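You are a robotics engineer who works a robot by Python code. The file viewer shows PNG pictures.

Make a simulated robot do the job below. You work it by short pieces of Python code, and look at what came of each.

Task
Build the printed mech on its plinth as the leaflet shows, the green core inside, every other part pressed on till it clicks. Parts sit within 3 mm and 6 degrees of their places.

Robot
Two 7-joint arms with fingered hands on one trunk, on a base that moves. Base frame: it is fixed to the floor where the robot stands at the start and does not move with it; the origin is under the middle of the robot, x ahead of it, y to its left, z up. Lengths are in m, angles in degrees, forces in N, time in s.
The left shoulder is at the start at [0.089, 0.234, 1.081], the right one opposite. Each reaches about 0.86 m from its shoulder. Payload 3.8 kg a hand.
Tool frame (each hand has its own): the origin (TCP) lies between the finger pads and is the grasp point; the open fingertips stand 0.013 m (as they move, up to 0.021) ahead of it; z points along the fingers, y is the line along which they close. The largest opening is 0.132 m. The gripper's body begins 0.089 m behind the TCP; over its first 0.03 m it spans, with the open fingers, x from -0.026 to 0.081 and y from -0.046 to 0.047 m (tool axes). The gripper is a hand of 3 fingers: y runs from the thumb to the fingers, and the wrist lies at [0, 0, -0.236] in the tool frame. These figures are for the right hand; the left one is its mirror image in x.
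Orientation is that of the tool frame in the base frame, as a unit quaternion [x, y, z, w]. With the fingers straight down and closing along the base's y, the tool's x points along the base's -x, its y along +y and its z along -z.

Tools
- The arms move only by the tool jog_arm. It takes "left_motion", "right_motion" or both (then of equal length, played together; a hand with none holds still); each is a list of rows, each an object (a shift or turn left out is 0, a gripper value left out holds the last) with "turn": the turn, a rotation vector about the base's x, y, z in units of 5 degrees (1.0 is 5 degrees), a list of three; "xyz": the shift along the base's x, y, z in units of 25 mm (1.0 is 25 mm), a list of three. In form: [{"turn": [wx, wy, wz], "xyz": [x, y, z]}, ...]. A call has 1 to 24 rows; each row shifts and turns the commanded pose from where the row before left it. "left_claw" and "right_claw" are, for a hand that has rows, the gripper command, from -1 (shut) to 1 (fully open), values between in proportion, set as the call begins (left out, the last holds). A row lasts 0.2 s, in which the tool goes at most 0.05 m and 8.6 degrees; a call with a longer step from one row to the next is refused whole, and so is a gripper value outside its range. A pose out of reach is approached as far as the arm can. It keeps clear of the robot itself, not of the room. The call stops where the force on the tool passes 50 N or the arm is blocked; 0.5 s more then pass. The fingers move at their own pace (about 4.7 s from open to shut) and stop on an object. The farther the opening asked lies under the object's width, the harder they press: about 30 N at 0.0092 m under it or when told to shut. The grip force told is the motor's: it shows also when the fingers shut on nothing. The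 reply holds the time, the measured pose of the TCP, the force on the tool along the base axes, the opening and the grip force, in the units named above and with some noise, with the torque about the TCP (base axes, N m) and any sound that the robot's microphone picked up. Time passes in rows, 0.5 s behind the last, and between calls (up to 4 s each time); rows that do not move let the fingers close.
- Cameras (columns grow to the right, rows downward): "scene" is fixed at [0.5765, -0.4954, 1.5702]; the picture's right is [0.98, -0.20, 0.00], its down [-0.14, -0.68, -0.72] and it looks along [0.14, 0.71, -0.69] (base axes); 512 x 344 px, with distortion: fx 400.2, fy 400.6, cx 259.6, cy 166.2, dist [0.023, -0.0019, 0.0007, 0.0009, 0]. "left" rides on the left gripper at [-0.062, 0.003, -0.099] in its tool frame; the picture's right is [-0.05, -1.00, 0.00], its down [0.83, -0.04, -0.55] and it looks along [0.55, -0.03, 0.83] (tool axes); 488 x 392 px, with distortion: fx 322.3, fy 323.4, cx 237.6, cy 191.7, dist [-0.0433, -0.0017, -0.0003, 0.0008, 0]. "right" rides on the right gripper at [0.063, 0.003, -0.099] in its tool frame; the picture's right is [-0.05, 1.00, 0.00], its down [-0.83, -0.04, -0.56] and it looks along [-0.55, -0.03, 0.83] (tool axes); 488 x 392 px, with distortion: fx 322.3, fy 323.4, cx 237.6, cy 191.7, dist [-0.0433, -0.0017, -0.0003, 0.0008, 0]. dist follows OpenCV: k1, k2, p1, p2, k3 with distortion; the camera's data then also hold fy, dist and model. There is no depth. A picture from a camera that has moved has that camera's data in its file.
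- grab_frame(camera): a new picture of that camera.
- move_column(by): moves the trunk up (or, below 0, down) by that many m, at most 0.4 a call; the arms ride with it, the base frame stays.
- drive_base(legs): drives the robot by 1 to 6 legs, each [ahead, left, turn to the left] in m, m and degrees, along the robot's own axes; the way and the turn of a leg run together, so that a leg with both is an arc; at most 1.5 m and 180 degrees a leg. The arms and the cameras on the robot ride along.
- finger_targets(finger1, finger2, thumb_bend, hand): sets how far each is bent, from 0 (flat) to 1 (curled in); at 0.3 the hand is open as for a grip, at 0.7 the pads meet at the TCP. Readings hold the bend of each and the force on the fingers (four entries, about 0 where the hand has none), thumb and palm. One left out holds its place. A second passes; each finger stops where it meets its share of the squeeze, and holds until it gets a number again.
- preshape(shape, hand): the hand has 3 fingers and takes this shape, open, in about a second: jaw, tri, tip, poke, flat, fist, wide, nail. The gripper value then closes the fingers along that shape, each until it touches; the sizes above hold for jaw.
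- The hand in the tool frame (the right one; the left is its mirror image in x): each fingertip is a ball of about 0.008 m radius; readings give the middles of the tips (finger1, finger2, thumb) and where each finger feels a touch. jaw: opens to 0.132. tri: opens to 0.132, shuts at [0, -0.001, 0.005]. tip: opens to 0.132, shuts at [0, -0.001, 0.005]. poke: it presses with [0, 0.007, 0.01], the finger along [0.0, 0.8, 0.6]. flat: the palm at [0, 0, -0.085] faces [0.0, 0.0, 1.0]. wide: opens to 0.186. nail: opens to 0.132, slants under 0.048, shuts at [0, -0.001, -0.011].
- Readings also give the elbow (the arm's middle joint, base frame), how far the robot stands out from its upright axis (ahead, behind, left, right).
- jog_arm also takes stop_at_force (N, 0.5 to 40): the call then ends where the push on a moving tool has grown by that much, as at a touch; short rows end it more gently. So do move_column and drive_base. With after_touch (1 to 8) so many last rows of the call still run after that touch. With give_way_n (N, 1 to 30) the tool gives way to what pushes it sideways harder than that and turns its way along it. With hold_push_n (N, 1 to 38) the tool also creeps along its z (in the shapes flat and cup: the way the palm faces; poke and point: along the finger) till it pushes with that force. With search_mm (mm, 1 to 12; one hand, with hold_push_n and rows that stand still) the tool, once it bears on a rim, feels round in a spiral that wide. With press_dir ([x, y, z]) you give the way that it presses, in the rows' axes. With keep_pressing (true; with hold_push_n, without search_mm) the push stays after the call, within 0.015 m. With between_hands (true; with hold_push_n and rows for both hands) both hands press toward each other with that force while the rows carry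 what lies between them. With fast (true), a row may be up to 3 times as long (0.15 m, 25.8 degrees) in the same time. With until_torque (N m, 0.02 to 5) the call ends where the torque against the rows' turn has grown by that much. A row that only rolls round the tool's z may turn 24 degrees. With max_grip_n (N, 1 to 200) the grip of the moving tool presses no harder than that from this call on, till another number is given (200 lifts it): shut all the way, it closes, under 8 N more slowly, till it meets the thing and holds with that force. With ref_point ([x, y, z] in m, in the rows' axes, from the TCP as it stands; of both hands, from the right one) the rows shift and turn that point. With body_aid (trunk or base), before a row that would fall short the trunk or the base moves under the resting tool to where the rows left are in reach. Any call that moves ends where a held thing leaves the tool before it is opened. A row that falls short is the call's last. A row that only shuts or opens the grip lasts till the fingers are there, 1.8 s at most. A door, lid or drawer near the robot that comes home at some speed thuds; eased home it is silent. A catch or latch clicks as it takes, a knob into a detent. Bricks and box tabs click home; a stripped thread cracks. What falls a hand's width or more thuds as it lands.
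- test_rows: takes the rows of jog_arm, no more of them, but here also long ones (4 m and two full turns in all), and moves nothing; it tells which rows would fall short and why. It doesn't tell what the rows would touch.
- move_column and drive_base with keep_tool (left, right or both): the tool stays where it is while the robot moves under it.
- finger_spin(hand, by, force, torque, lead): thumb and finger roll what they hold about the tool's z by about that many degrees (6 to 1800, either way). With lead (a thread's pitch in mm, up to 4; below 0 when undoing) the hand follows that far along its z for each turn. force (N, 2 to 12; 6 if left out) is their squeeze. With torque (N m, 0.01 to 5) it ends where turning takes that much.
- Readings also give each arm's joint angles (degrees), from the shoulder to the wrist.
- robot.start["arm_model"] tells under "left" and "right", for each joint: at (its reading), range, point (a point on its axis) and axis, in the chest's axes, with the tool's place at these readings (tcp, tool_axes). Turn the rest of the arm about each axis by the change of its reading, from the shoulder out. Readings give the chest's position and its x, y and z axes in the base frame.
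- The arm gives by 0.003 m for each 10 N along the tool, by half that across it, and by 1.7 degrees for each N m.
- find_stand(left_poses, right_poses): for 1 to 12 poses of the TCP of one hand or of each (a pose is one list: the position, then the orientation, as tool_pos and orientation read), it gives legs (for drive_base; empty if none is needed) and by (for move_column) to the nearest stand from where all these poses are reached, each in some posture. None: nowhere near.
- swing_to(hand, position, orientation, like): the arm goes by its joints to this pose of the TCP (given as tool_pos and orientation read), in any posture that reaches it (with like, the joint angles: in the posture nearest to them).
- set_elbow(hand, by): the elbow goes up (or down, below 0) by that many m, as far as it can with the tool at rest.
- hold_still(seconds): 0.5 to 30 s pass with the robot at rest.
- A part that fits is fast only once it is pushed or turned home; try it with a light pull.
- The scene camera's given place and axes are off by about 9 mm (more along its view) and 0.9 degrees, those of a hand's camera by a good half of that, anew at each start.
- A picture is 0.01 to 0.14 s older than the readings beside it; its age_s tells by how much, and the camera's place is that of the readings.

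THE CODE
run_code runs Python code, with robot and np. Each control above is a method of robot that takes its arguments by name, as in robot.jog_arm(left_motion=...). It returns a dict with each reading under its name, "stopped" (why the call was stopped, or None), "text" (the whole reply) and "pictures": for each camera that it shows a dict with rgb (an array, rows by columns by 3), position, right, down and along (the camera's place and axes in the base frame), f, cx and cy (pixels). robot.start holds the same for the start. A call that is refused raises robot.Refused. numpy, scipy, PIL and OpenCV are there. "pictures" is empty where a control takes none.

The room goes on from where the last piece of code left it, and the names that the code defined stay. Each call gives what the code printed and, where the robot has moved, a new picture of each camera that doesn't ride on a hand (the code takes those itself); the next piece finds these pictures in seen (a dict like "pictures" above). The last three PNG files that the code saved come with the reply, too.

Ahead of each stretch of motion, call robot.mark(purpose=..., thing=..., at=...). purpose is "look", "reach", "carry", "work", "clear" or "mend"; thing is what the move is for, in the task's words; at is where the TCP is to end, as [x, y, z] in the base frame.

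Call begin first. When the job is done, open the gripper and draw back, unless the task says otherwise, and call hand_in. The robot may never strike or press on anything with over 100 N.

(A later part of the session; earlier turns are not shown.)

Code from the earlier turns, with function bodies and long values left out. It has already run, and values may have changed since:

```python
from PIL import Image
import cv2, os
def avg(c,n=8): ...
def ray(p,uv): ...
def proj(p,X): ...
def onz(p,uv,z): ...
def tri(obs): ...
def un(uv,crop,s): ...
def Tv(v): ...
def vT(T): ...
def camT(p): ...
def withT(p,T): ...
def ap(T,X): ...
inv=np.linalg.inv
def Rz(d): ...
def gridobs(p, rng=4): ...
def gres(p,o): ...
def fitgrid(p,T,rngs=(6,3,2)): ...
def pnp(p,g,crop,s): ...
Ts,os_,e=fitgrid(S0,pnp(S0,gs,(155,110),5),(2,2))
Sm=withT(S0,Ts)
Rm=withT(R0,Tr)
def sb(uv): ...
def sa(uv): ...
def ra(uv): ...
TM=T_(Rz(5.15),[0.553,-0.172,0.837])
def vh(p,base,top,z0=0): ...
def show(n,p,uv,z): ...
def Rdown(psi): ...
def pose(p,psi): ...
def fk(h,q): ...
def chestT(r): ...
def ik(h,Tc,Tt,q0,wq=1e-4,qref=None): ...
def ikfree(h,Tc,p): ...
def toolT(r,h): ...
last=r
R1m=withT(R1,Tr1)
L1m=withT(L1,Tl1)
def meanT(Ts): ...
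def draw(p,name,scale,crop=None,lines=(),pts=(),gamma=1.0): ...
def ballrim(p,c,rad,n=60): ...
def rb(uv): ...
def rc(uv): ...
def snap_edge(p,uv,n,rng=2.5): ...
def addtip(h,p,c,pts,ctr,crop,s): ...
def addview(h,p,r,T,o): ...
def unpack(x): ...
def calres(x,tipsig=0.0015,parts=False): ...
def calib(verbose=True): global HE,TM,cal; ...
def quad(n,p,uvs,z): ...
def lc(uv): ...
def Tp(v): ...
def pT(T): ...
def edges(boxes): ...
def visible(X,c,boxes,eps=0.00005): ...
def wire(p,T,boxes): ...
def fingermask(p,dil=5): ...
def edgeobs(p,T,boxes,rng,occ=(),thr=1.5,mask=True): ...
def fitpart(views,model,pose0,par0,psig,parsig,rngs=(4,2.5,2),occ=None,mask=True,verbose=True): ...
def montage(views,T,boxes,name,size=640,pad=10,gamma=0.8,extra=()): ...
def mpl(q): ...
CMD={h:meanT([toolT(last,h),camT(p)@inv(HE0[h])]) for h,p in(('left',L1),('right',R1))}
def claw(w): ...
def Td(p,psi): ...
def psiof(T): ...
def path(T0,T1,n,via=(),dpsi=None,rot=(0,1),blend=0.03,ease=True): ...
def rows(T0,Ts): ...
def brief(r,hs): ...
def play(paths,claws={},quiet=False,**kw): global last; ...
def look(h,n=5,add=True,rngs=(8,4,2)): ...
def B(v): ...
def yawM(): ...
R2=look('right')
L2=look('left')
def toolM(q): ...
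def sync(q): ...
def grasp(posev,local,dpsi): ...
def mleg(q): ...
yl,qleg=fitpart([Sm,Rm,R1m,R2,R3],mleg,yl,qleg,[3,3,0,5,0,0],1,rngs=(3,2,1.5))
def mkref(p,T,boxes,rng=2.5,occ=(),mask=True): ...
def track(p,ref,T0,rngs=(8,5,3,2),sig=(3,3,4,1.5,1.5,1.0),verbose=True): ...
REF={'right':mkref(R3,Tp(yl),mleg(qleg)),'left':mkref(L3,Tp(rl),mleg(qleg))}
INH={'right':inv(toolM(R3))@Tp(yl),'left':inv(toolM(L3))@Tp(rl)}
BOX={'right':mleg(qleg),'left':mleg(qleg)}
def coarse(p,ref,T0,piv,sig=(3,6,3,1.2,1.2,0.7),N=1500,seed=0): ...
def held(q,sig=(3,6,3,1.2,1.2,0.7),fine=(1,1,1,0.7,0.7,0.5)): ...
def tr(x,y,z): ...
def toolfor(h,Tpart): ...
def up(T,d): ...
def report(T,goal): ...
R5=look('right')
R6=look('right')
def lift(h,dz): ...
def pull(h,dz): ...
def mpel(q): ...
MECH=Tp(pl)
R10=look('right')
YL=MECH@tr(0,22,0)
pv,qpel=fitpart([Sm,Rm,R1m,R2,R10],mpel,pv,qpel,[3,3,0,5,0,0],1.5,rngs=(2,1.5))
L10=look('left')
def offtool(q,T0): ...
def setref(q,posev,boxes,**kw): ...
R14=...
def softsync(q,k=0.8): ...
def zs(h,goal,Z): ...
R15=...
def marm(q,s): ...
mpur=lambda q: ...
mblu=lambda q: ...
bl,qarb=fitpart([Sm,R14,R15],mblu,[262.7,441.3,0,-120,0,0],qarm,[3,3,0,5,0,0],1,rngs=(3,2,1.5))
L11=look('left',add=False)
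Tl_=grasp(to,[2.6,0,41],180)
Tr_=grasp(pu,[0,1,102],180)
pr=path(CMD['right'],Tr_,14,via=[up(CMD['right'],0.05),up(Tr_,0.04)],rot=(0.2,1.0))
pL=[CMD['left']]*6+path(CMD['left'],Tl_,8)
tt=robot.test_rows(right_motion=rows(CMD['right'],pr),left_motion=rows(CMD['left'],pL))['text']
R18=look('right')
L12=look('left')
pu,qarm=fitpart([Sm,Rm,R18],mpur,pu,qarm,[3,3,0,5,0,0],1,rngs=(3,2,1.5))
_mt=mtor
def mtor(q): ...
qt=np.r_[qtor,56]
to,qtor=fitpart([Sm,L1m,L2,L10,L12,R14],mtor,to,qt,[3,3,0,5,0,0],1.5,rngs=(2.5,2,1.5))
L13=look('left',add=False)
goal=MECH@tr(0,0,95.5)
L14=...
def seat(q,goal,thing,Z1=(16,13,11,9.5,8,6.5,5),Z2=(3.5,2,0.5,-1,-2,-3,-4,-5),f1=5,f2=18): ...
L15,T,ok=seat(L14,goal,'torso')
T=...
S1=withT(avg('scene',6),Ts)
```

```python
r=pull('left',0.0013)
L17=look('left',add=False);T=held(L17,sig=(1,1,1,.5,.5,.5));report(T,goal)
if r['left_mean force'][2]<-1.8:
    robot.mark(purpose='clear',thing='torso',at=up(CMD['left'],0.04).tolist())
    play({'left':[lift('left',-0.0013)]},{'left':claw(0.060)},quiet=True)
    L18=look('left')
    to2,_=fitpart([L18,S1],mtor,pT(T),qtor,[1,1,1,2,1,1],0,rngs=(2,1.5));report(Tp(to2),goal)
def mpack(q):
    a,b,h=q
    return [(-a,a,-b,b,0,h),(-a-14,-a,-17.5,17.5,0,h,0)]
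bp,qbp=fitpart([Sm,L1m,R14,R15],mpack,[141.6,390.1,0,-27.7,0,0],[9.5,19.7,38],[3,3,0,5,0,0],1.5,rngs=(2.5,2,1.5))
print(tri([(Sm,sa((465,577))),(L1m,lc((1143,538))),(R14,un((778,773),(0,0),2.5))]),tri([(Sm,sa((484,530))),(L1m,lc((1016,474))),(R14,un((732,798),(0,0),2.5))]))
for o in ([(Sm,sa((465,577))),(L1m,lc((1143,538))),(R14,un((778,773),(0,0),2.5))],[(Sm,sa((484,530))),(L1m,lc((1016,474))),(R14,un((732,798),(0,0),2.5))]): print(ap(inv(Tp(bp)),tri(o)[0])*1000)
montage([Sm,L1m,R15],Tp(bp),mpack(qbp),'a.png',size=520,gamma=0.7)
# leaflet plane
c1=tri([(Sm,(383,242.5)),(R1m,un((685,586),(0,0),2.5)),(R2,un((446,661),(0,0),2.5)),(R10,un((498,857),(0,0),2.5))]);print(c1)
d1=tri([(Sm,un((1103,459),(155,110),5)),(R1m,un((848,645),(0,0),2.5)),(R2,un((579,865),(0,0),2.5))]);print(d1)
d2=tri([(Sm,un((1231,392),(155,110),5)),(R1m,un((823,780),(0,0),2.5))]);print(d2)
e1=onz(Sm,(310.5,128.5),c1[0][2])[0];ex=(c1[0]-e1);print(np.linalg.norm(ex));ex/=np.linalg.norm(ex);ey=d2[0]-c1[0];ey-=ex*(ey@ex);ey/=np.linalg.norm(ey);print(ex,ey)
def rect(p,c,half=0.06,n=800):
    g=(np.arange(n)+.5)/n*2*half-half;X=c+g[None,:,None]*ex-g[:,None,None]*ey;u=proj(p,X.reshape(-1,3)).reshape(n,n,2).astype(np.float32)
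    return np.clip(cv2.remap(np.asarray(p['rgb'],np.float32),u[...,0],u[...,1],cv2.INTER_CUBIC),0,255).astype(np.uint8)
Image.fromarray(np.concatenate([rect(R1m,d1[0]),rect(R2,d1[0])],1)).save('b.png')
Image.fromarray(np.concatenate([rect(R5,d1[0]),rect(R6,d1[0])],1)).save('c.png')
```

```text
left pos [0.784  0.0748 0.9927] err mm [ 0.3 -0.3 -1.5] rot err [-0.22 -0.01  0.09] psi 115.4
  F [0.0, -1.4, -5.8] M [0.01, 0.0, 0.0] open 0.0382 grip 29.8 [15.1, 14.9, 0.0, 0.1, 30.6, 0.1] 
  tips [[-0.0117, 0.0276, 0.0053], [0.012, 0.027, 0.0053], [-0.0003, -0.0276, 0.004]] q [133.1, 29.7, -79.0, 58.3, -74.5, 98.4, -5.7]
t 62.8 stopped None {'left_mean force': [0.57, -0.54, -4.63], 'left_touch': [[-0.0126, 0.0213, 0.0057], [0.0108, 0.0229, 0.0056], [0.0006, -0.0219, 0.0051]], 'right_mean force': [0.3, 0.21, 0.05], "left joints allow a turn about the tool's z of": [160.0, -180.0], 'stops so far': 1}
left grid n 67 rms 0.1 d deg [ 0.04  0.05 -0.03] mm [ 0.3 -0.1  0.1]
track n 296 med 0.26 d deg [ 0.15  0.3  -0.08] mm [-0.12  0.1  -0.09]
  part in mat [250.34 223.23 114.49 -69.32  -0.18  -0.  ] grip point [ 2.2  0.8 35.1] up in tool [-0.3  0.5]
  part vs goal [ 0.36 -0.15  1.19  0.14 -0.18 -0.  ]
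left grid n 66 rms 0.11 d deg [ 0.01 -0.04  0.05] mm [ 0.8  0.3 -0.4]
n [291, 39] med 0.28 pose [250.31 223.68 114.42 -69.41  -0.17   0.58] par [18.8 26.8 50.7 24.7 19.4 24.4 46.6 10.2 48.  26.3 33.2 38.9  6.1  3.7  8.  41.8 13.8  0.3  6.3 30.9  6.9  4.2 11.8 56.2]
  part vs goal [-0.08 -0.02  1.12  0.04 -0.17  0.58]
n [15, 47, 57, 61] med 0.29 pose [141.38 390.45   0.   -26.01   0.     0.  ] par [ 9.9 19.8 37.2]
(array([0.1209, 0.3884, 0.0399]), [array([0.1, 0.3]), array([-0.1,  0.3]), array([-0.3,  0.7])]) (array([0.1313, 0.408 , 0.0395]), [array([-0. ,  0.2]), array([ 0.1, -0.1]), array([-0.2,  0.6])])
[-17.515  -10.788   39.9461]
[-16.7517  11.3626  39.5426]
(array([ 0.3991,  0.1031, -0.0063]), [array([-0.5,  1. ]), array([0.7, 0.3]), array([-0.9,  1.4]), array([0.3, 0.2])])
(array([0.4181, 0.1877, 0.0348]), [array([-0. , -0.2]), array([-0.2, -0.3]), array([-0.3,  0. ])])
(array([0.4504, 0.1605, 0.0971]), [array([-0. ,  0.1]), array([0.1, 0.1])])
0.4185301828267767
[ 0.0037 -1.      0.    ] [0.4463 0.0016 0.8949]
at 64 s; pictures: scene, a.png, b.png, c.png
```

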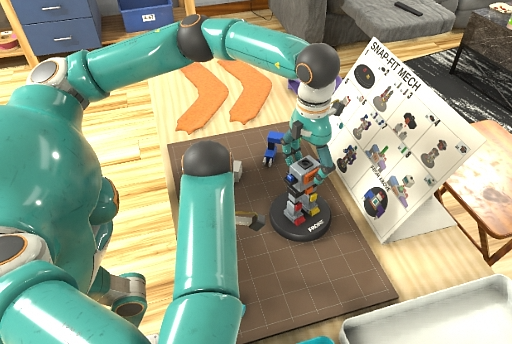

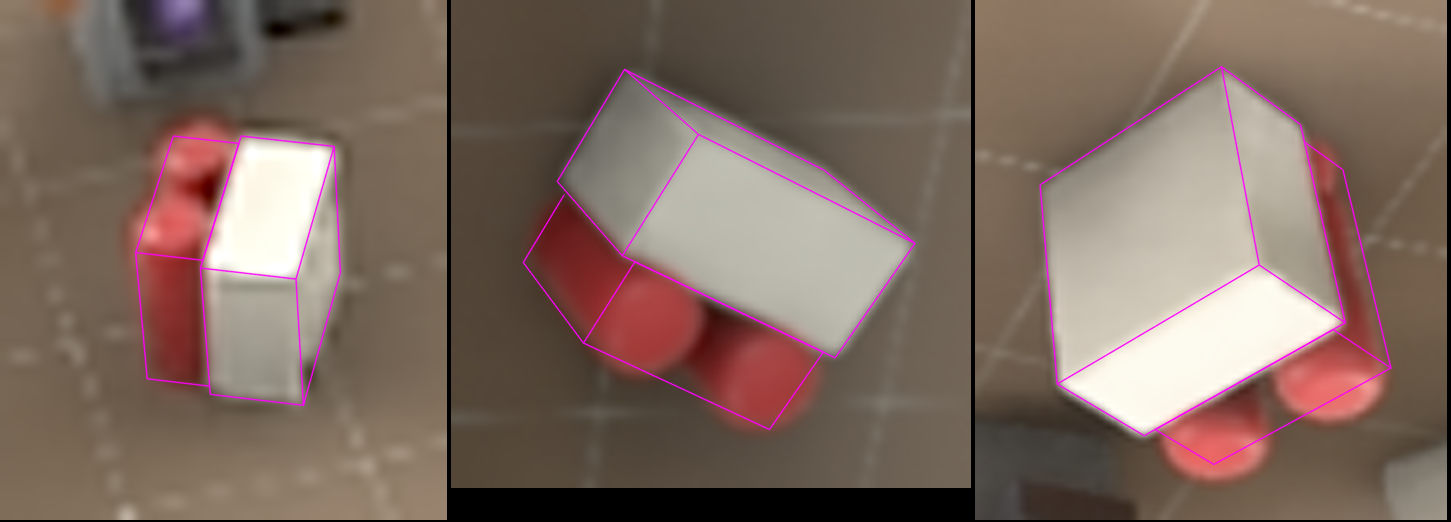

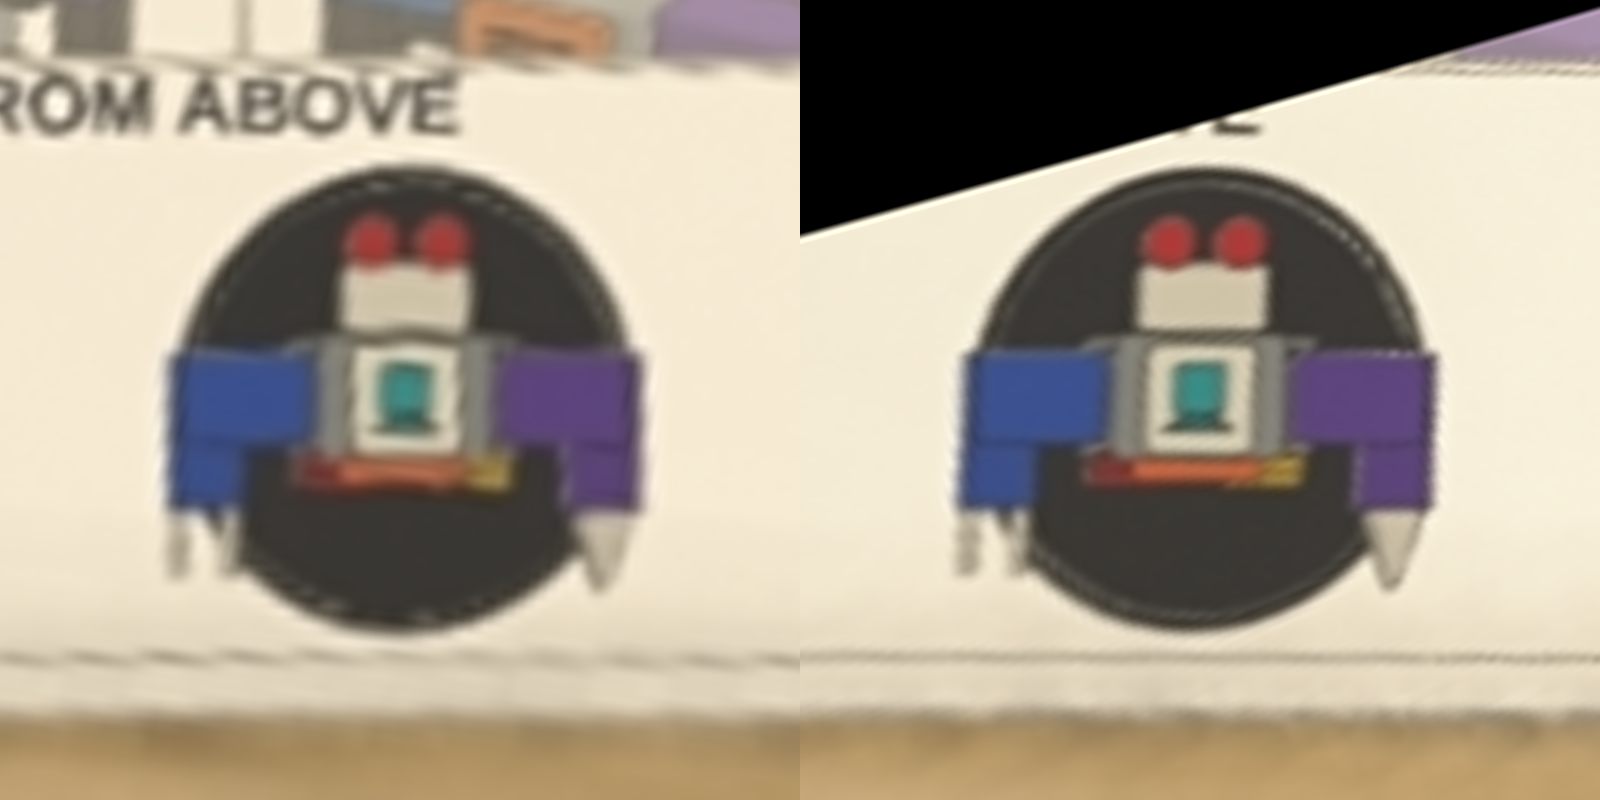

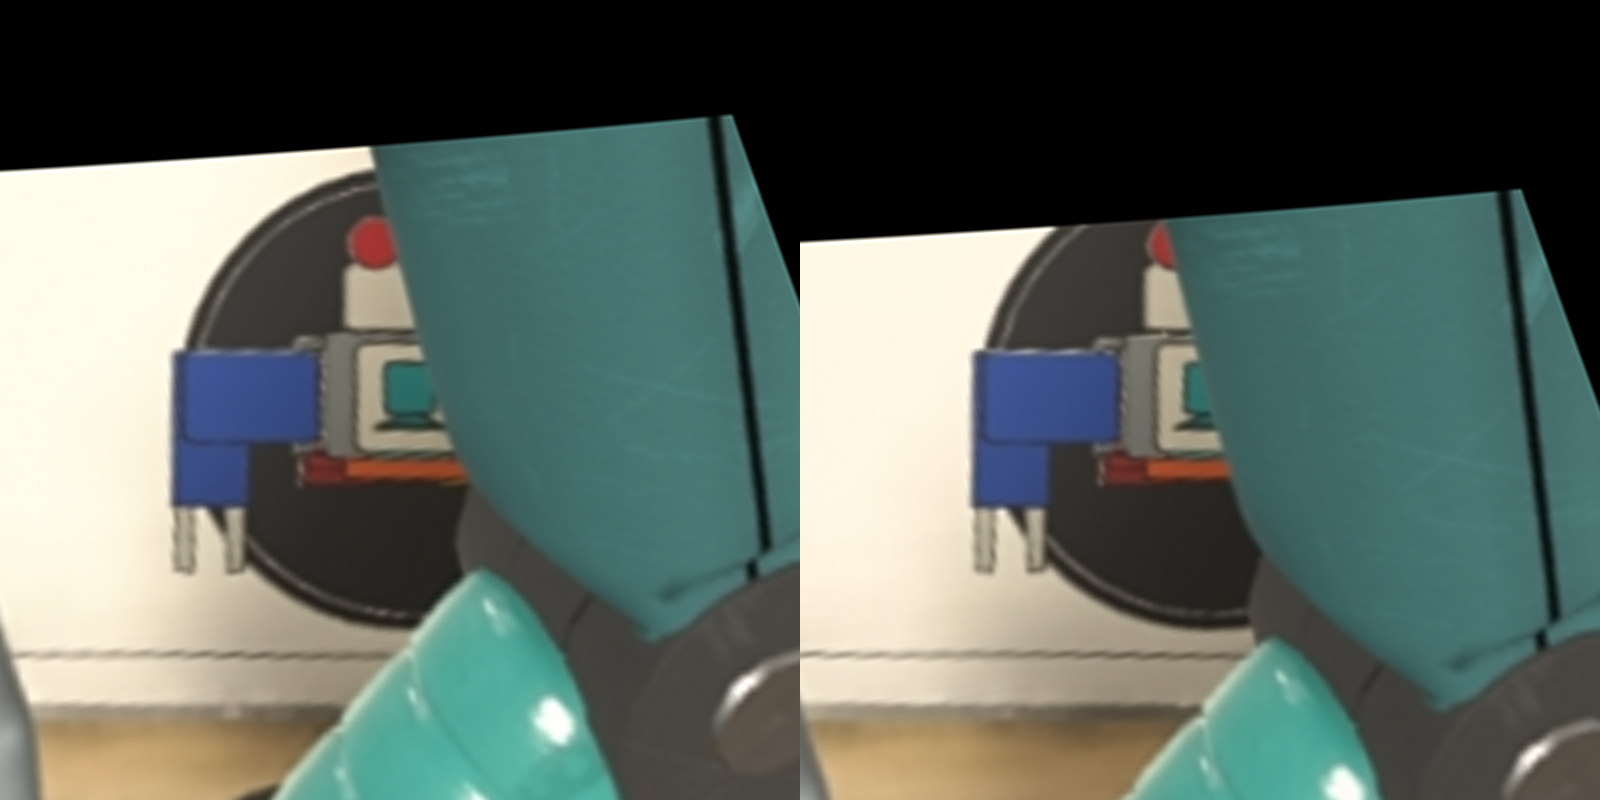

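```python
TOR=MECH@tr(0,0,96.4)
Tl_=grasp(bp,[-7.9,-0.4,68],97)
robot.mark(purpose='reach',thing='backpack',at=grasp(bp,[-7.9,-0.4,31],97)[:3,3].tolist())
a=CMD['left'][:3,3];b=Tl_[:3,3];mid=a+(b-a)*0.45;mid[2]=a[2]+0.04
play({'left':path(CMD['left'],Tl_,16,via=[up(CMD['left'],0.055),mid,up(Tl_,0.04)],rot=(0.25,0.95))},{'left':claw(0.060)})
L19=look('left')
bp,qbp=fitpart([Sm,L1m,R14,R15,L19],mpack,bp,qbp,[3,3,0,5,0,0],1.5,rngs=(2.5,2,1.5))
softsync(L19);Tl_=grasp(bp,[-7.9,-0.4,31],97)
play({'left':path(CMD['left'],Tl_,5)},{'left':claw(0.054)})
L20=look('left');calib(False);offtool(L20,Tl_)
bp,qbp=fitpart([Sm,L1m,R14,R15,L19,L20],mpack,bp,qbp,[3,3,0,5,0,0],1.5,rngs=(2.5,2,1.5))
draw(L19,'a.png',2.5,lines=wire(L19,Tp(bp),mpack(qbp)[:1]),gamma=0.8)
draw(L20,'b.png',2.5,lines=wire(L20,Tp(bp),mpack(qbp)[:1]),gamma=0.8)
```

```text
left pos [0.6512 0.2361 0.9064] err mm [ 0.4 -0.1  0.4] rot err [ 0.23 -0.03 -0.1 ] psi 76.1
  F [0.1, -0.5, 0.4] M [-0.02, 0.01, 0.01] open 0.0585 grip 0.0 [0.0, 0.1, 0.0, 0.0, 0.1, 0.0] 
  tips [[-0.0119, 0.0379, 0.005], [0.0116, 0.0368, 0.0062], [0.0004, -0.0392, 0.0041]] q [117.6, 66.7, -75.5, 118.1, -78.2, 88.5, -26.1]
t 67.4 stopped None {"left joints allow a turn about the tool's z of": [140.0, -200.0], 'stops so far': 1}
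left grid n 35 rms 0.08 d deg [ 0.05 -0.    0.07] mm [-0.1 -0.1  0.7]
n [15, 46, 57, 62, 75] med 0.3 pose [141.46 390.44   0.   -26.26   0.     0.  ] par [ 9.8 19.9 37.1]
left pos [0.6513 0.2365 0.8684] err mm [ 0.4  0.3 -0.6] rot err [ 0.34 -0.04  0.26] psi 76.2
  F [-1.0, 0.5, -0.3] M [0.0, -0.01, -0.03] open 0.0533 grip 0.1 [0.1, 0.0, 0.0, 0.1, 0.0, 0.1] 
  tips [[-0.012, 0.0349, 0.0056], [0.0121, 0.0342, 0.0046], [0.0003, -0.0362, 0.0049]] q [113.5, 65.6, -77.3, 118.9, -83.0, 85.5, -25.3]
t 68.7 stopped None {"left joints allow a turn about the tool's z of": [140.0, -200.0], 'stops so far': 1}
left grid n 24 rms 0.09 d deg [0.04 0.09 0.15] mm [-0.   0.1  0.7]
left off in tool (deg, mm) [-0.18  0.04 -0.12 -0.14 -0.16  1.05]
n [15, 46, 57, 62, 74, 81] med 0.3 pose [141.4  390.51   0.   -26.51   0.     0.  ] par [ 9.8 19.9 37. ]
at 69 s; pictures: scene, a.png, b.png
```

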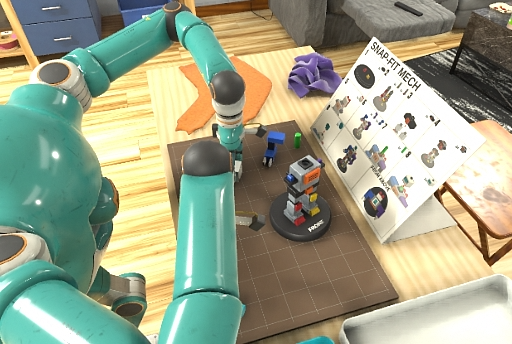

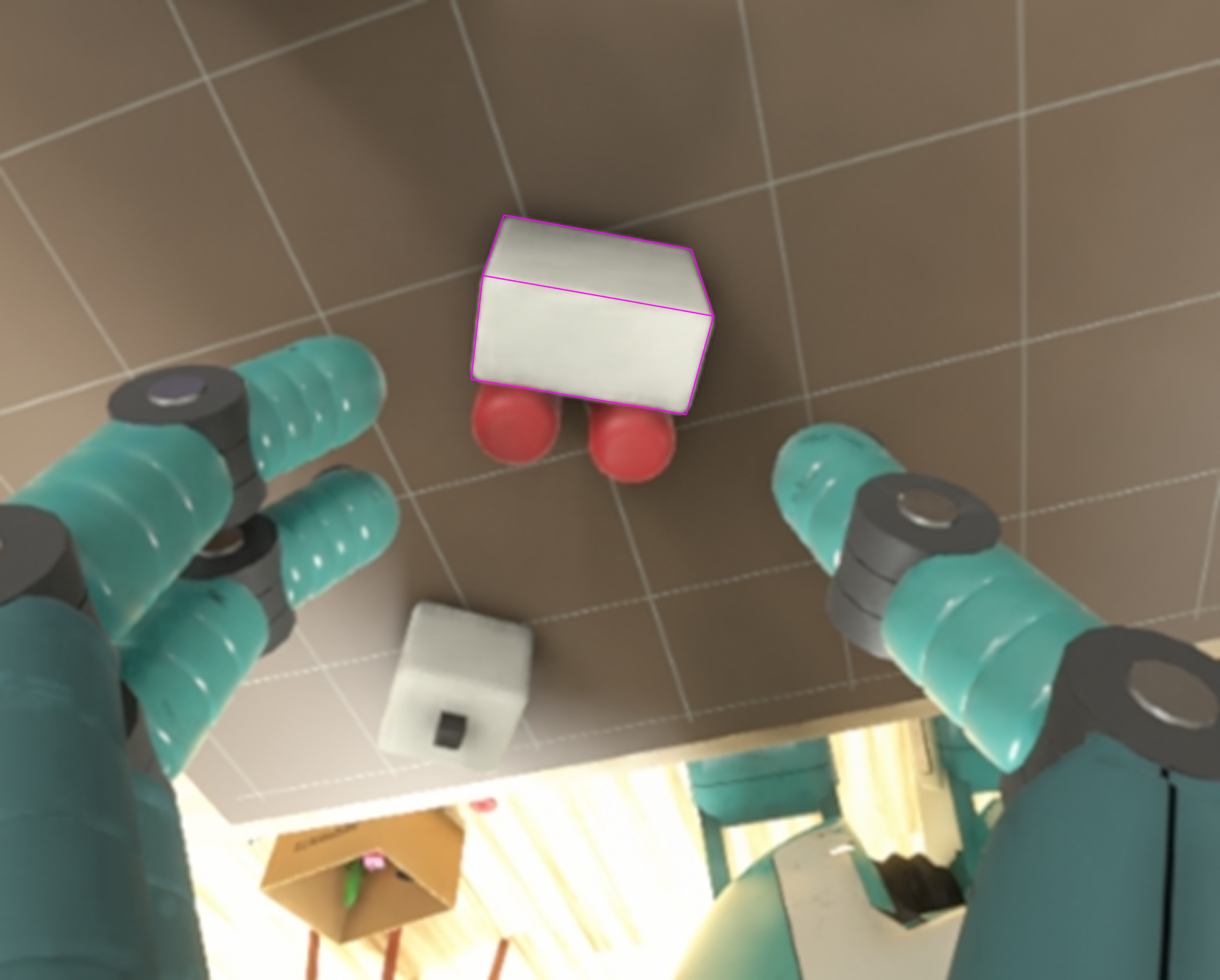

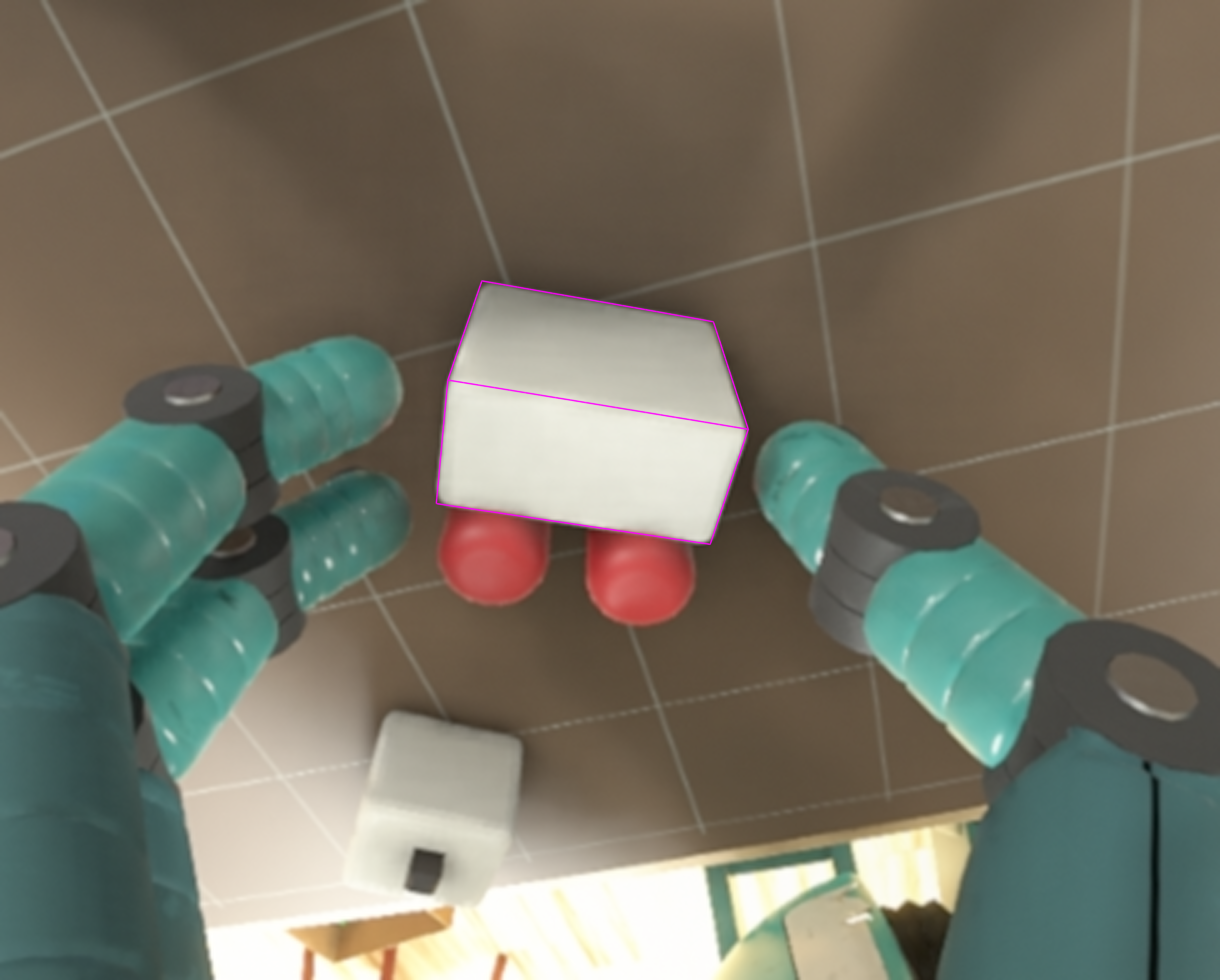

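```python
def addcurve(q,T,X,D,rng=3):
    h=q['h'];W=ap(T,X);U=proj(q,W);t=proj(q,ap(T,X+D*0.001))-U;t/=np.linalg.norm(t,axis=1)[:,None]
    qq=dict(q);qq['rgb']=16*np.sqrt(np.clip(q['rgb'],0,255))
    U2=np.array([snap_edge(qq,u,np.array([-a[1],a[0]]),rng) for u,a in zip(U,t)])
    W2=q['position']+ray(q,U2)*np.linalg.norm(W-q['position'],axis=1)[:,None]
    R=REF[h];R['X']=np.r_[R['X'],ap(inv(T),W2)];R['D']=np.r_[R['D'],D];R['w']=np.r_[R['w'],np.ones(len(X))];print('curve shift px',np.round(np.linalg.norm(U2-U,axis=1).max(),1))
def arc(c,r,a0,a1,n):
    a=np.radians(np.linspace(a0,a1,n));return (np.array(c)+r*np.c_[np.cos(a),np.sin(a),0*a])/1000,np.c_[-np.sin(a),np.cos(a),0*a]
setref(L20,bp,mpack(qbp)[:1])
for s in(-1,1): addcurve(L20,Tp(bp),*arc((-17.1,11*s,38),8,85,275,12))
play({'left':[CMD['left']]},{'left':-1})
L21=look('left',add=False);T=held(L21,sig=(3,3,4,1,1,0.7))
print('tips in part',ap(inv(INH['left']),last['left_fingertips'])*1000)
draw(L21,'a.png',3,(80,60,400,300),lines=wire(L21,T,BOX['left'])+[ap(T,arc((-17.1,11*s,38),8,0,360,40)[0]) for s in(-1,1)],gamma=0.8)
```

```text
ref pts 87
curve shift px 2.8
curve shift px 2.6
left pos [0.6513 0.2367 0.8687] err mm [ 0.4  0.5 -0.3] rot err [ 0.23 -0.03  0.26] psi 76.2
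  F [0.1, -0.7, 0.2] M [-0.01, 0.01, 0.02] open 0.034 grip 29.9 [14.4, 13.3, 0.0, 0.0, 27.5, 0.1] 
  tips [[-0.0119, 0.0259, 0.0045], [0.0117, 0.0262, 0.0052], [0.0, -0.0237, 0.0041]] q [113.6, 65.6, -77.2, 118.9, -83.0, 85.5, -25.3]
t 70.3 stopped None {'left_mean force': [-0.1, 0.04, 0.07], 'left_touch': [[-0.0111, 0.0209, 0.0052], [0.0104, 0.0215, 0.0048], [-0.001, -0.018, 0.0038]], 'right_mean force': [0.06, 0.02, 0.13], "left joints allow a turn about the tool's z of": [140.0, -200.0], 'stops so far': 1}
left grid n 24 rms 0.1 d deg [0.02 0.03 0.08] mm [-0.1  0.1  0.5]
track n 83 med 0.15 d deg [-0.35 -0.23 -0.01] mm [ 0.71 -0.09  1.14]
  part in mat [142.16 391.51   0.95 -26.28  -1.23  -0.63] grip point [-7.8 -1.7 24.3] up in tool [0.5 1.5]
tips in part [[  0.7856  25.4687  25.3203]
 [-22.6746  22.8384  24.8314]
 [ -4.8396 -25.2235  24.5501]]
at 70 s; pictures: scene, a.png
```

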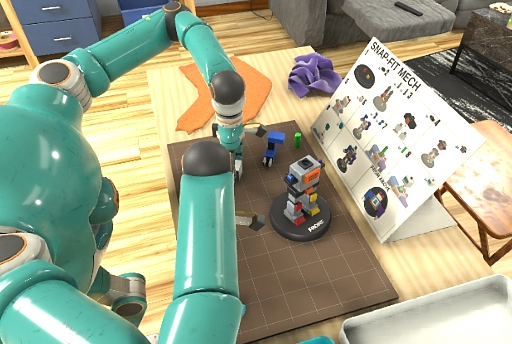

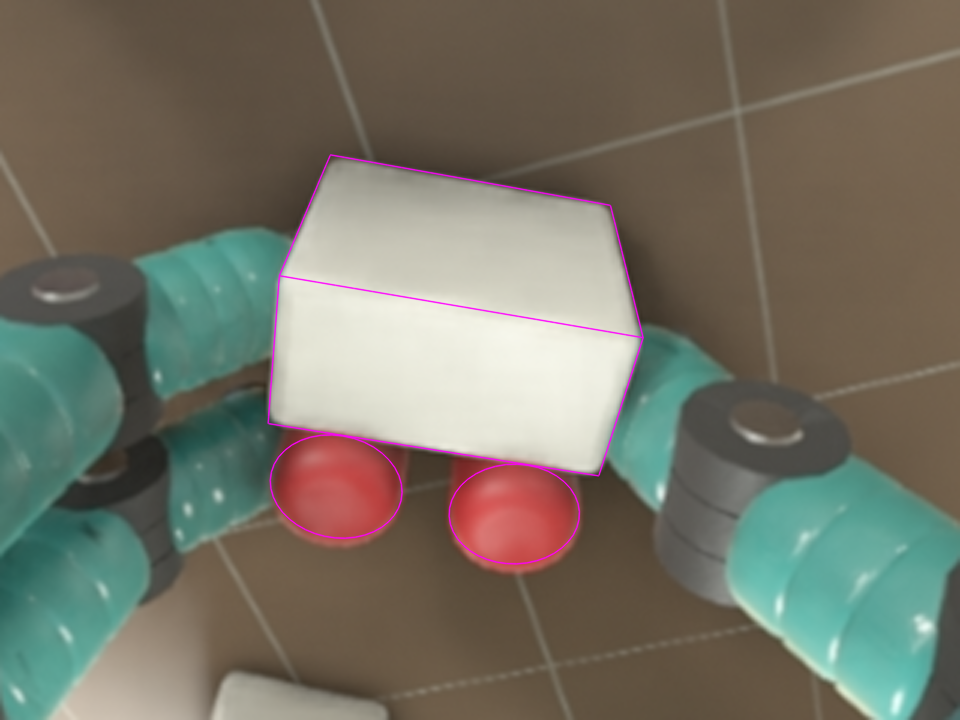

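```python
goal=TOR@tr(-30.7,0,6.3)
T1=toolfor('left',goal@tr(-2.5,0,19));V=toolfor('left',goal@tr(-35,0,26))[:3,3]
robot.mark(purpose='carry',thing='backpack',at=toolfor('left',goal)[:3,3].tolist())
play({'left':path(CMD['left'],T1,16,via=[up(CMD['left'],0.045),V],rot=(0.12,0.75))})
L22=look('left');T=held(L22,sig=(1.5,1.5,1.5,.5,.5,.4),fine=(1,1,1,.5,.5,.3));report(T,goal)
to3,_=fitpart([L22],mtor,pT(TOR),qtor,[1,1,0.3,2,0,0],0,rngs=(2,1.5),occ=[[(T,BOX['left'])]]);report(Tp(to3),TOR)
draw(L22,'a.png',2.5,lines=wire(L22,T,BOX['left'])+wire(L22,TOR,mtor(qtor)),gamma=0.8)
```

```text
left pos [0.7617 0.1122 1.0058] err mm [-0.8 -0.9 -1.1] rot err [0.14 0.09 0.62] psi 33.5
  F [-0.1, 0.0, 0.6] M [0.01, -0.01, 0.04] open 0.034 grip 30.2 [14.2, 13.3, 0.1, 0.0, 27.3, 0.0] 
  tips [[-0.0119, 0.0259, 0.0045], [0.0117, 0.0262, 0.0052], [0.0, -0.0237, 0.0041]] q [129.6, 37.7, -72.1, 71.7, -78.2, 102.3, -82.0]
t 74.0 stopped None {'left_touch': [[-0.0115, 0.0217, 0.0052], [0.0093, 0.0222, 0.0051], [-0.0012, -0.0183, 0.0047]], "left joints allow a turn about the tool's z of": [90.0, -260.0], 'stops so far': 1}
left grid n 82 rms 0.09 d deg [0.04 0.01 0.03] mm [-1.4  0.   0.3]
track n 81 med 0.2 d deg [-0.06  0.12  0.02] mm [-0.05  0.2  -0.03]
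  part in mat [238.92 255.07 139.23 -69.39   0.6    0.43] grip point [-7.6 -1.8 24.5] up in tool [0.3 0.8]
  part vs goal [-2.76  0.33 18.73  0.06  0.6   0.43]
n [297] med 0.35 pose [250.47 223.26 114.91 -69.15   0.     0.  ] par [18.8 26.8 50.7 24.7 19.4 24.4 46.6 10.2 48.  26.3 33.2 38.9  6.1  3.7  8.  41.8 13.8  0.3  6.3 30.9  6.9  4.2 11.8 56.2]
  part vs goal [ 0.37 -0.01  0.71  0.31  0.    0.  ]
at 74 s; pictures: scene, a.png
```

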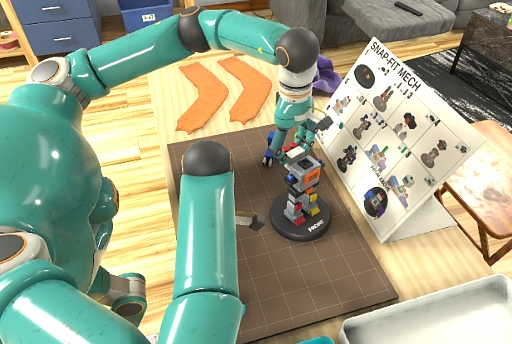

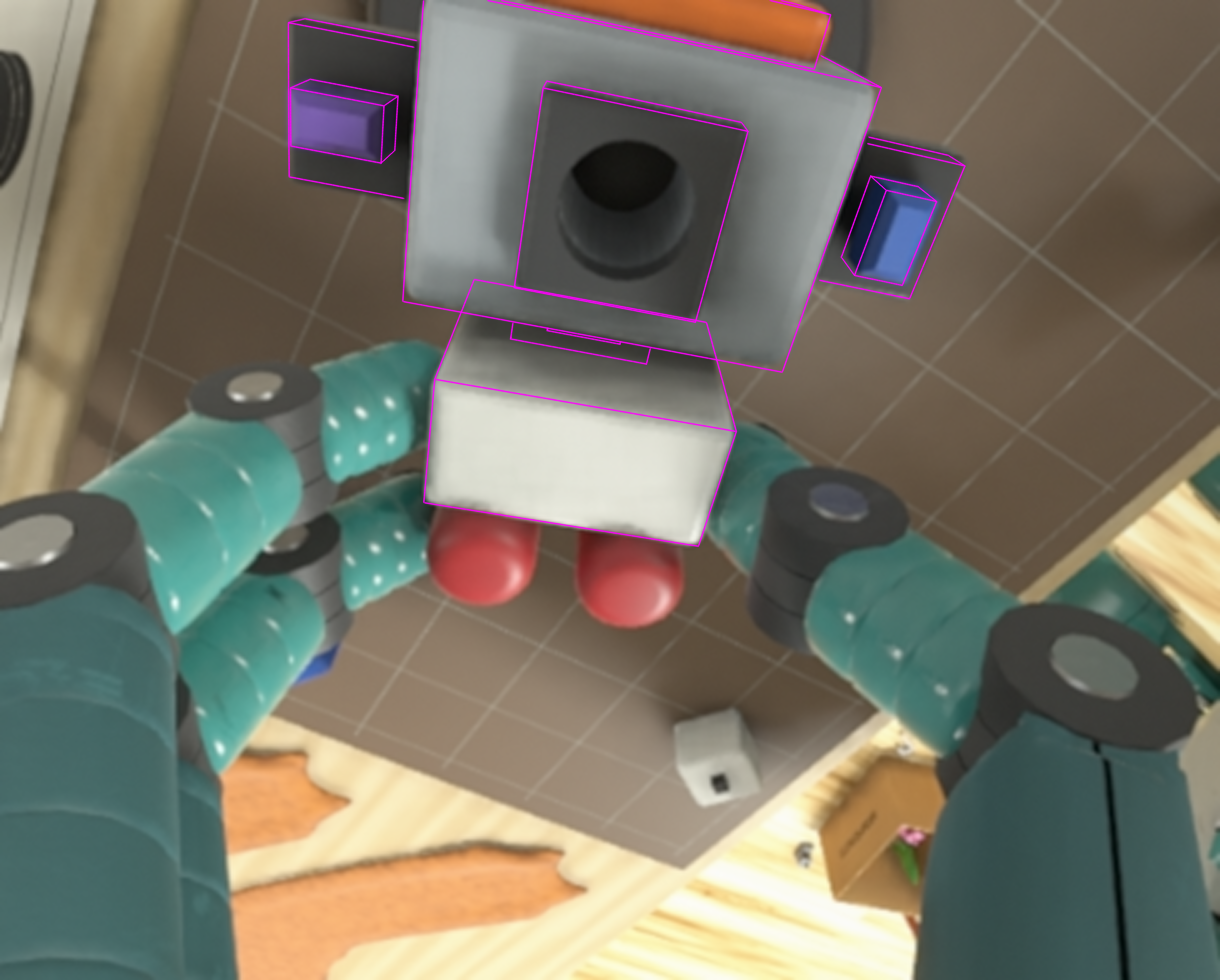

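```python
def keepref(h,k):
    for n in('X','D','w'): REF[h][n]=REF[h][n][k]
keepref('left',REF['left']['X'][:,2]>0.024)
held.__defaults__=((3,6,3,1.2,1.2,0.7),(0.8,0.8,1,0.5,0.5,0.3))
def pulltest(q,goal,extra=0.0016):
    h=q['h'];dz=(TM@toolM(q))[2,3]-CMD[h][2,3]+extra
    r=pull(h,dz);q=look(h,add=False);T=held(q,sig=(1,1,1,.5,.5,.5));report(T,goal);return q,T,r[h+'_mean force'][2]
L23,T,ok=seat(L22,goal,'backpack',Z2=(3.5,2,0.5,-1,-2,-3,-4));print(ok)
if ok: L24,T,f=pulltest(L23,goal);print(f)
draw(L23,'a.png',2.5,lines=wire(L23,T,BOX['left'])+wire(L23,TOR,mtor(qtor)),gamma=0.8)
```

```text
left pos [0.7635 0.1109 0.9954] err mm [-0.2  0.2  2.2] rot err [-0.16 -0.26 -0.15] psi 33.3
  F [0.8, 0.9, 2.5] M [0.01, -0.02, -0.02] open 0.0344 grip 29.8 [13.8, 14.9, 0.1, 0.0, 28.3, 0.0] 
  tips [[-0.0119, 0.0259, 0.0045], [0.0117, 0.0262, 0.0052], [0.0, -0.0237, 0.0041]] q [128.2, 37.8, -72.1, 72.7, -78.7, 100.8, -82.0]
t 75.8 stopped None {'left_touch': [[-0.0104, 0.0212, 0.0043], [0.0104, 0.0203, 0.0048], [-0.0005, -0.0181, 0.0044]], "left joints allow a turn about the tool's z of": [90.0, -260.0], 'stops so far': 1}
left grid n 76 rms 0.09 d deg [ 0.11 -0.04 -0.03] mm [-0.9 -0.3  0.4]
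track n 55 med 0.23 d deg [-0.28  0.11  0.05] mm [-0.15 -0.07  0.15]
  part in mat [239.74 253.32 126.89 -69.46   0.69   0.1 ] grip point [-7.2 -1.7 24.8] up in tool [-0.1  0.3]
  part vs goal [-0.84  0.48  6.39 -0.01  0.69  0.1 ]
left pos [0.7651 0.1117 0.9873] err mm [1.4 1.  3.1] rot err [-0.26 -0.21 -0.15] psi 33.3
  F [1.0, 0.1, 8.6] M [-0.03, -0.07, 0.05] open 0.0347 grip 30.0 [15.2, 15.1, 0.1, 0.0, 29.3, 0.1] 
  tips [[-0.0119, 0.0259, 0.0045], [0.0117, 0.0262, 0.0052], [0.0, -0.0237, 0.0041]] q [127.5, 38.0, -72.2, 73.3, -79.0, 100.2, -81.8]
t 77.4 stopped None {'left_touch': [[-0.0114, 0.021, 0.0049], [0.0104, 0.021, 0.0054], [-0.0012, -0.0178, 0.0041]], "left joints allow a turn about the tool's z of": [90.0, -260.0], 'heard': 'snap', 'stops so far': 1}
left grid n 76 rms 0.09 d deg [ 0.02 -0.04  0.03] mm [0.2 0.7 0.3]
track n 55 med 0.37 d deg [-0.53 -0.03 -0.02] mm [ 0.01 -0.21  0.11]
  part in mat [239.26 253.93 119.89 -69.2    0.55  -0.99] grip point [-6.6 -1.5 25.1] up in tool [1.  0.4]
  part vs goal [-1.58  0.26 -0.61  0.25  0.55 -0.99]
True
left pos [0.7642 0.1109 0.9883] err mm [ 0.5  0.2 -1.3] rot err [ 0.01  0.04 -0.41] psi 33.0
  F [-0.2, -0.1, -2.2] M [0.0, -0.01, 0.02] open 0.0345 grip 29.8 [14.5, 14.6, 0.0, 0.0, 28.9, 0.1] 
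  tips [[-0.0119, 0.0259, 0.0045], [0.0117, 0.0262, 0.0052], [0.0, -0.0237, 0.0041]] q [127.7, 37.7, -72.2, 72.8, -78.8, 100.5, -82.0]
t 78.5 stopped None {'left_mean force': [0.36, -0.28, -1.62], 'left_touch': [[-0.0115, 0.0206, 0.005], [0.0099, 0.0211, 0.0047], [-0.0012, -0.0188, 0.0036]], 'right_mean force': [0.07, 0.26, -0.09], "left joints allow a turn about the tool's z of": [90.0, -260.0], 'stops so far': 1}
left grid n 75 rms 0.08 d deg [ 0.12  0.1  -0.08] mm [-1.1 -0.   0.5]
track n 53 med 0.55 d deg [-0.38 -0.02  0.16] mm [ 0.08 -0.11  0.03]
  part in mat [239.35 253.25 120.11 -69.08   0.08  -0.89] grip point [-6.6 -1.4 25.7] up in tool [1.1 0.8]
  part vs goal [-0.91  0.1  -0.39  0.37  0.08 -0.89]
-1.62
at 79 s; pictures: scene, a.png
```

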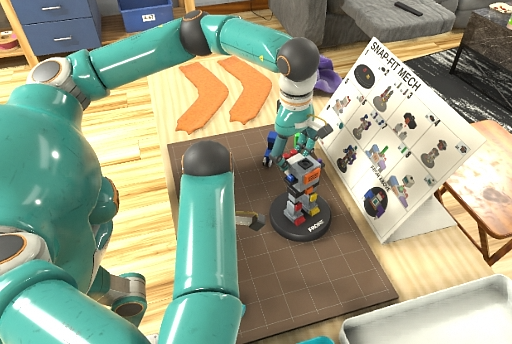

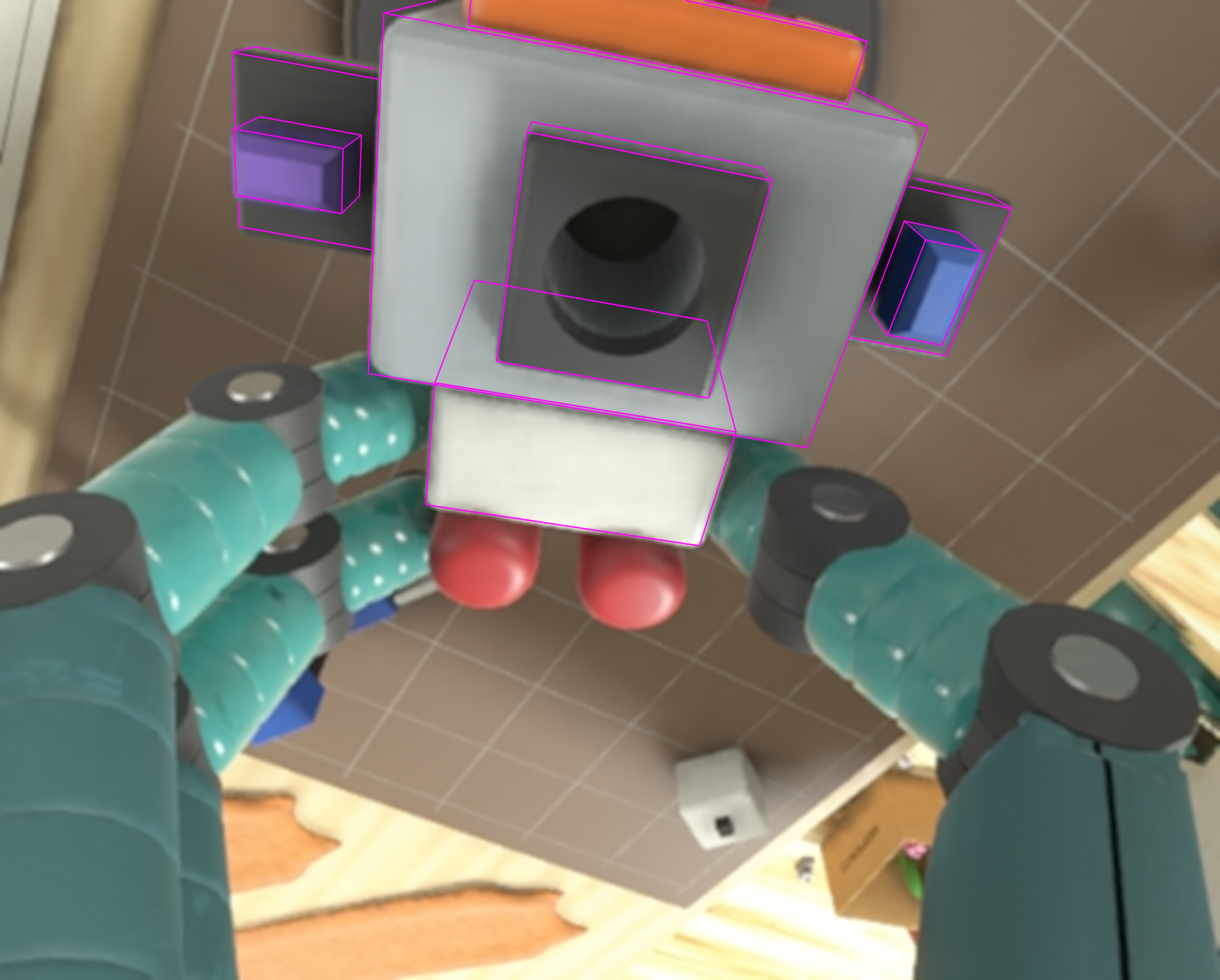

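```python
robot.mark(purpose='clear',thing='backpack',at=up(CMD['left'],0.04).tolist())
play({'left':[lift('left',-0.001)]},{'left':claw(0.054)},quiet=True)
R19=look('right',add=False);softsync(R19)
Tl_=grasp(bl,[0,-1.5,100],180);Tr_=grasp(pu,[0,1.5,65.3],180)
back=(TM@TOR)[:3,0]*-1
pL=path(CMD['left'],Tl_,15,via=[up(CMD['left'],0.05)+back*0.004,up(Tl_,0.05)],rot=(0.3,0.95))
pr=[CMD['right']]*8+path(CMD['right'],Tr_,7)
robot.mark(purpose='reach',thing='purple arm and blue arm',at=Tr_[:3,3].tolist())
play({'right':pr,'left':pL},{'right':claw(0.044)})
R20=look('right');L25=look('left');calib(False);offtool(R20,Tr_)
pu,qarm=fitpart([Sm,Rm,R18,R20,L14],mpur,pu,qarm,[3,3,0,5,0,0],1,rngs=(2.5,2,1.5))
bl,qarb=fitpart([Sm,R14,R15,L25],mblu,bl,qarm,[3,3,0,5,0,0],0.5,rngs=(2.5,2,1.5))
draw(L25,'a.png',2.5,lines=wire(L25,Tp(bl),mblu(qarb)),gamma=0.8)
draw(R20,'b.png',2.5,lines=wire(R20,Tp(pu),mpur(qarm)),gamma=0.8)
```

```text
right grid n 30 rms 0.07 d deg [-0.1   0.12 -0.02] mm [-0.7 -0.   0.4]
right pos [ 0.5825 -0.0674  0.9027] err mm [ 0.7 -1.6 -0.7] rot err [-0.02 -0.11 -0.21] psi -106.3
  F [0.0, 0.1, 0.3] M [0.0, 0.01, -0.05] open 0.0433 grip 0.2 [0.1, 0.1, 0.1, 0.0, 0.0, 0.0] 
  tips [[0.0118, 0.03, 0.0054], [-0.0123, 0.03, 0.0057], [0.0004, -0.0305, 0.0049]] q [108.8, 75.6, -64.2, 134.2, -77.5, 91.3, 10.6]
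left pos [0.773  0.2971 0.9384] err mm [-0.1  1.7  0.3] rot err [ 0.    0.   -0.15] psi 64.8
  F [-0.6, -0.9, -0.2] M [0.03, 0.03, 0.05] open 0.0537 grip 0.1 [0.0, 0.0, 0.0, 0.0, 0.1, 0.0] 
  tips [[-0.0122, 0.0354, 0.0046], [0.0111, 0.0347, 0.0052], [0.0, -0.0357, 0.004]] q [121.5, 65.3, -80.0, 89.2, -76.6, 92.2, -64.0]
t 82.9 stopped None {"left joints allow a turn about the tool's z of": [110.0, -240.0], "right joints allow a turn about the tool's z of": [160.0, -180.0], 'stops so far': 1}
right grid n 18 rms 0.05 d deg [ 0.16 -0.01 -0.05] mm [-0.6  0.2 -0.4]
left grid n 55 rms 0.11 d deg [ 0.06 -0.07 -0.01] mm [ 0.1 -0.8  0.5]
right off in tool (deg, mm) [0.05 0.18 0.05 0.26 0.27 0.57]
n [43, 97, 90, 82, 90] med 0.23 pose [39.67 99.4   0.   68.5   0.    0.  ] par [14.  20.9 53.3 68.5  6.8 12.6  7.4 13.7 33.8 11.5 20.1]
n [37, 114, 119, 76] med 0.25 pose [ 262.22  439.32    0.   -121.4     0.      0.  ] par [13.7 21.  52.9 68.3  6.9 12.6  7.7 13.6 34.1 11.5 20.5]
at 83 s; pictures: scene, a.png, b.png
```

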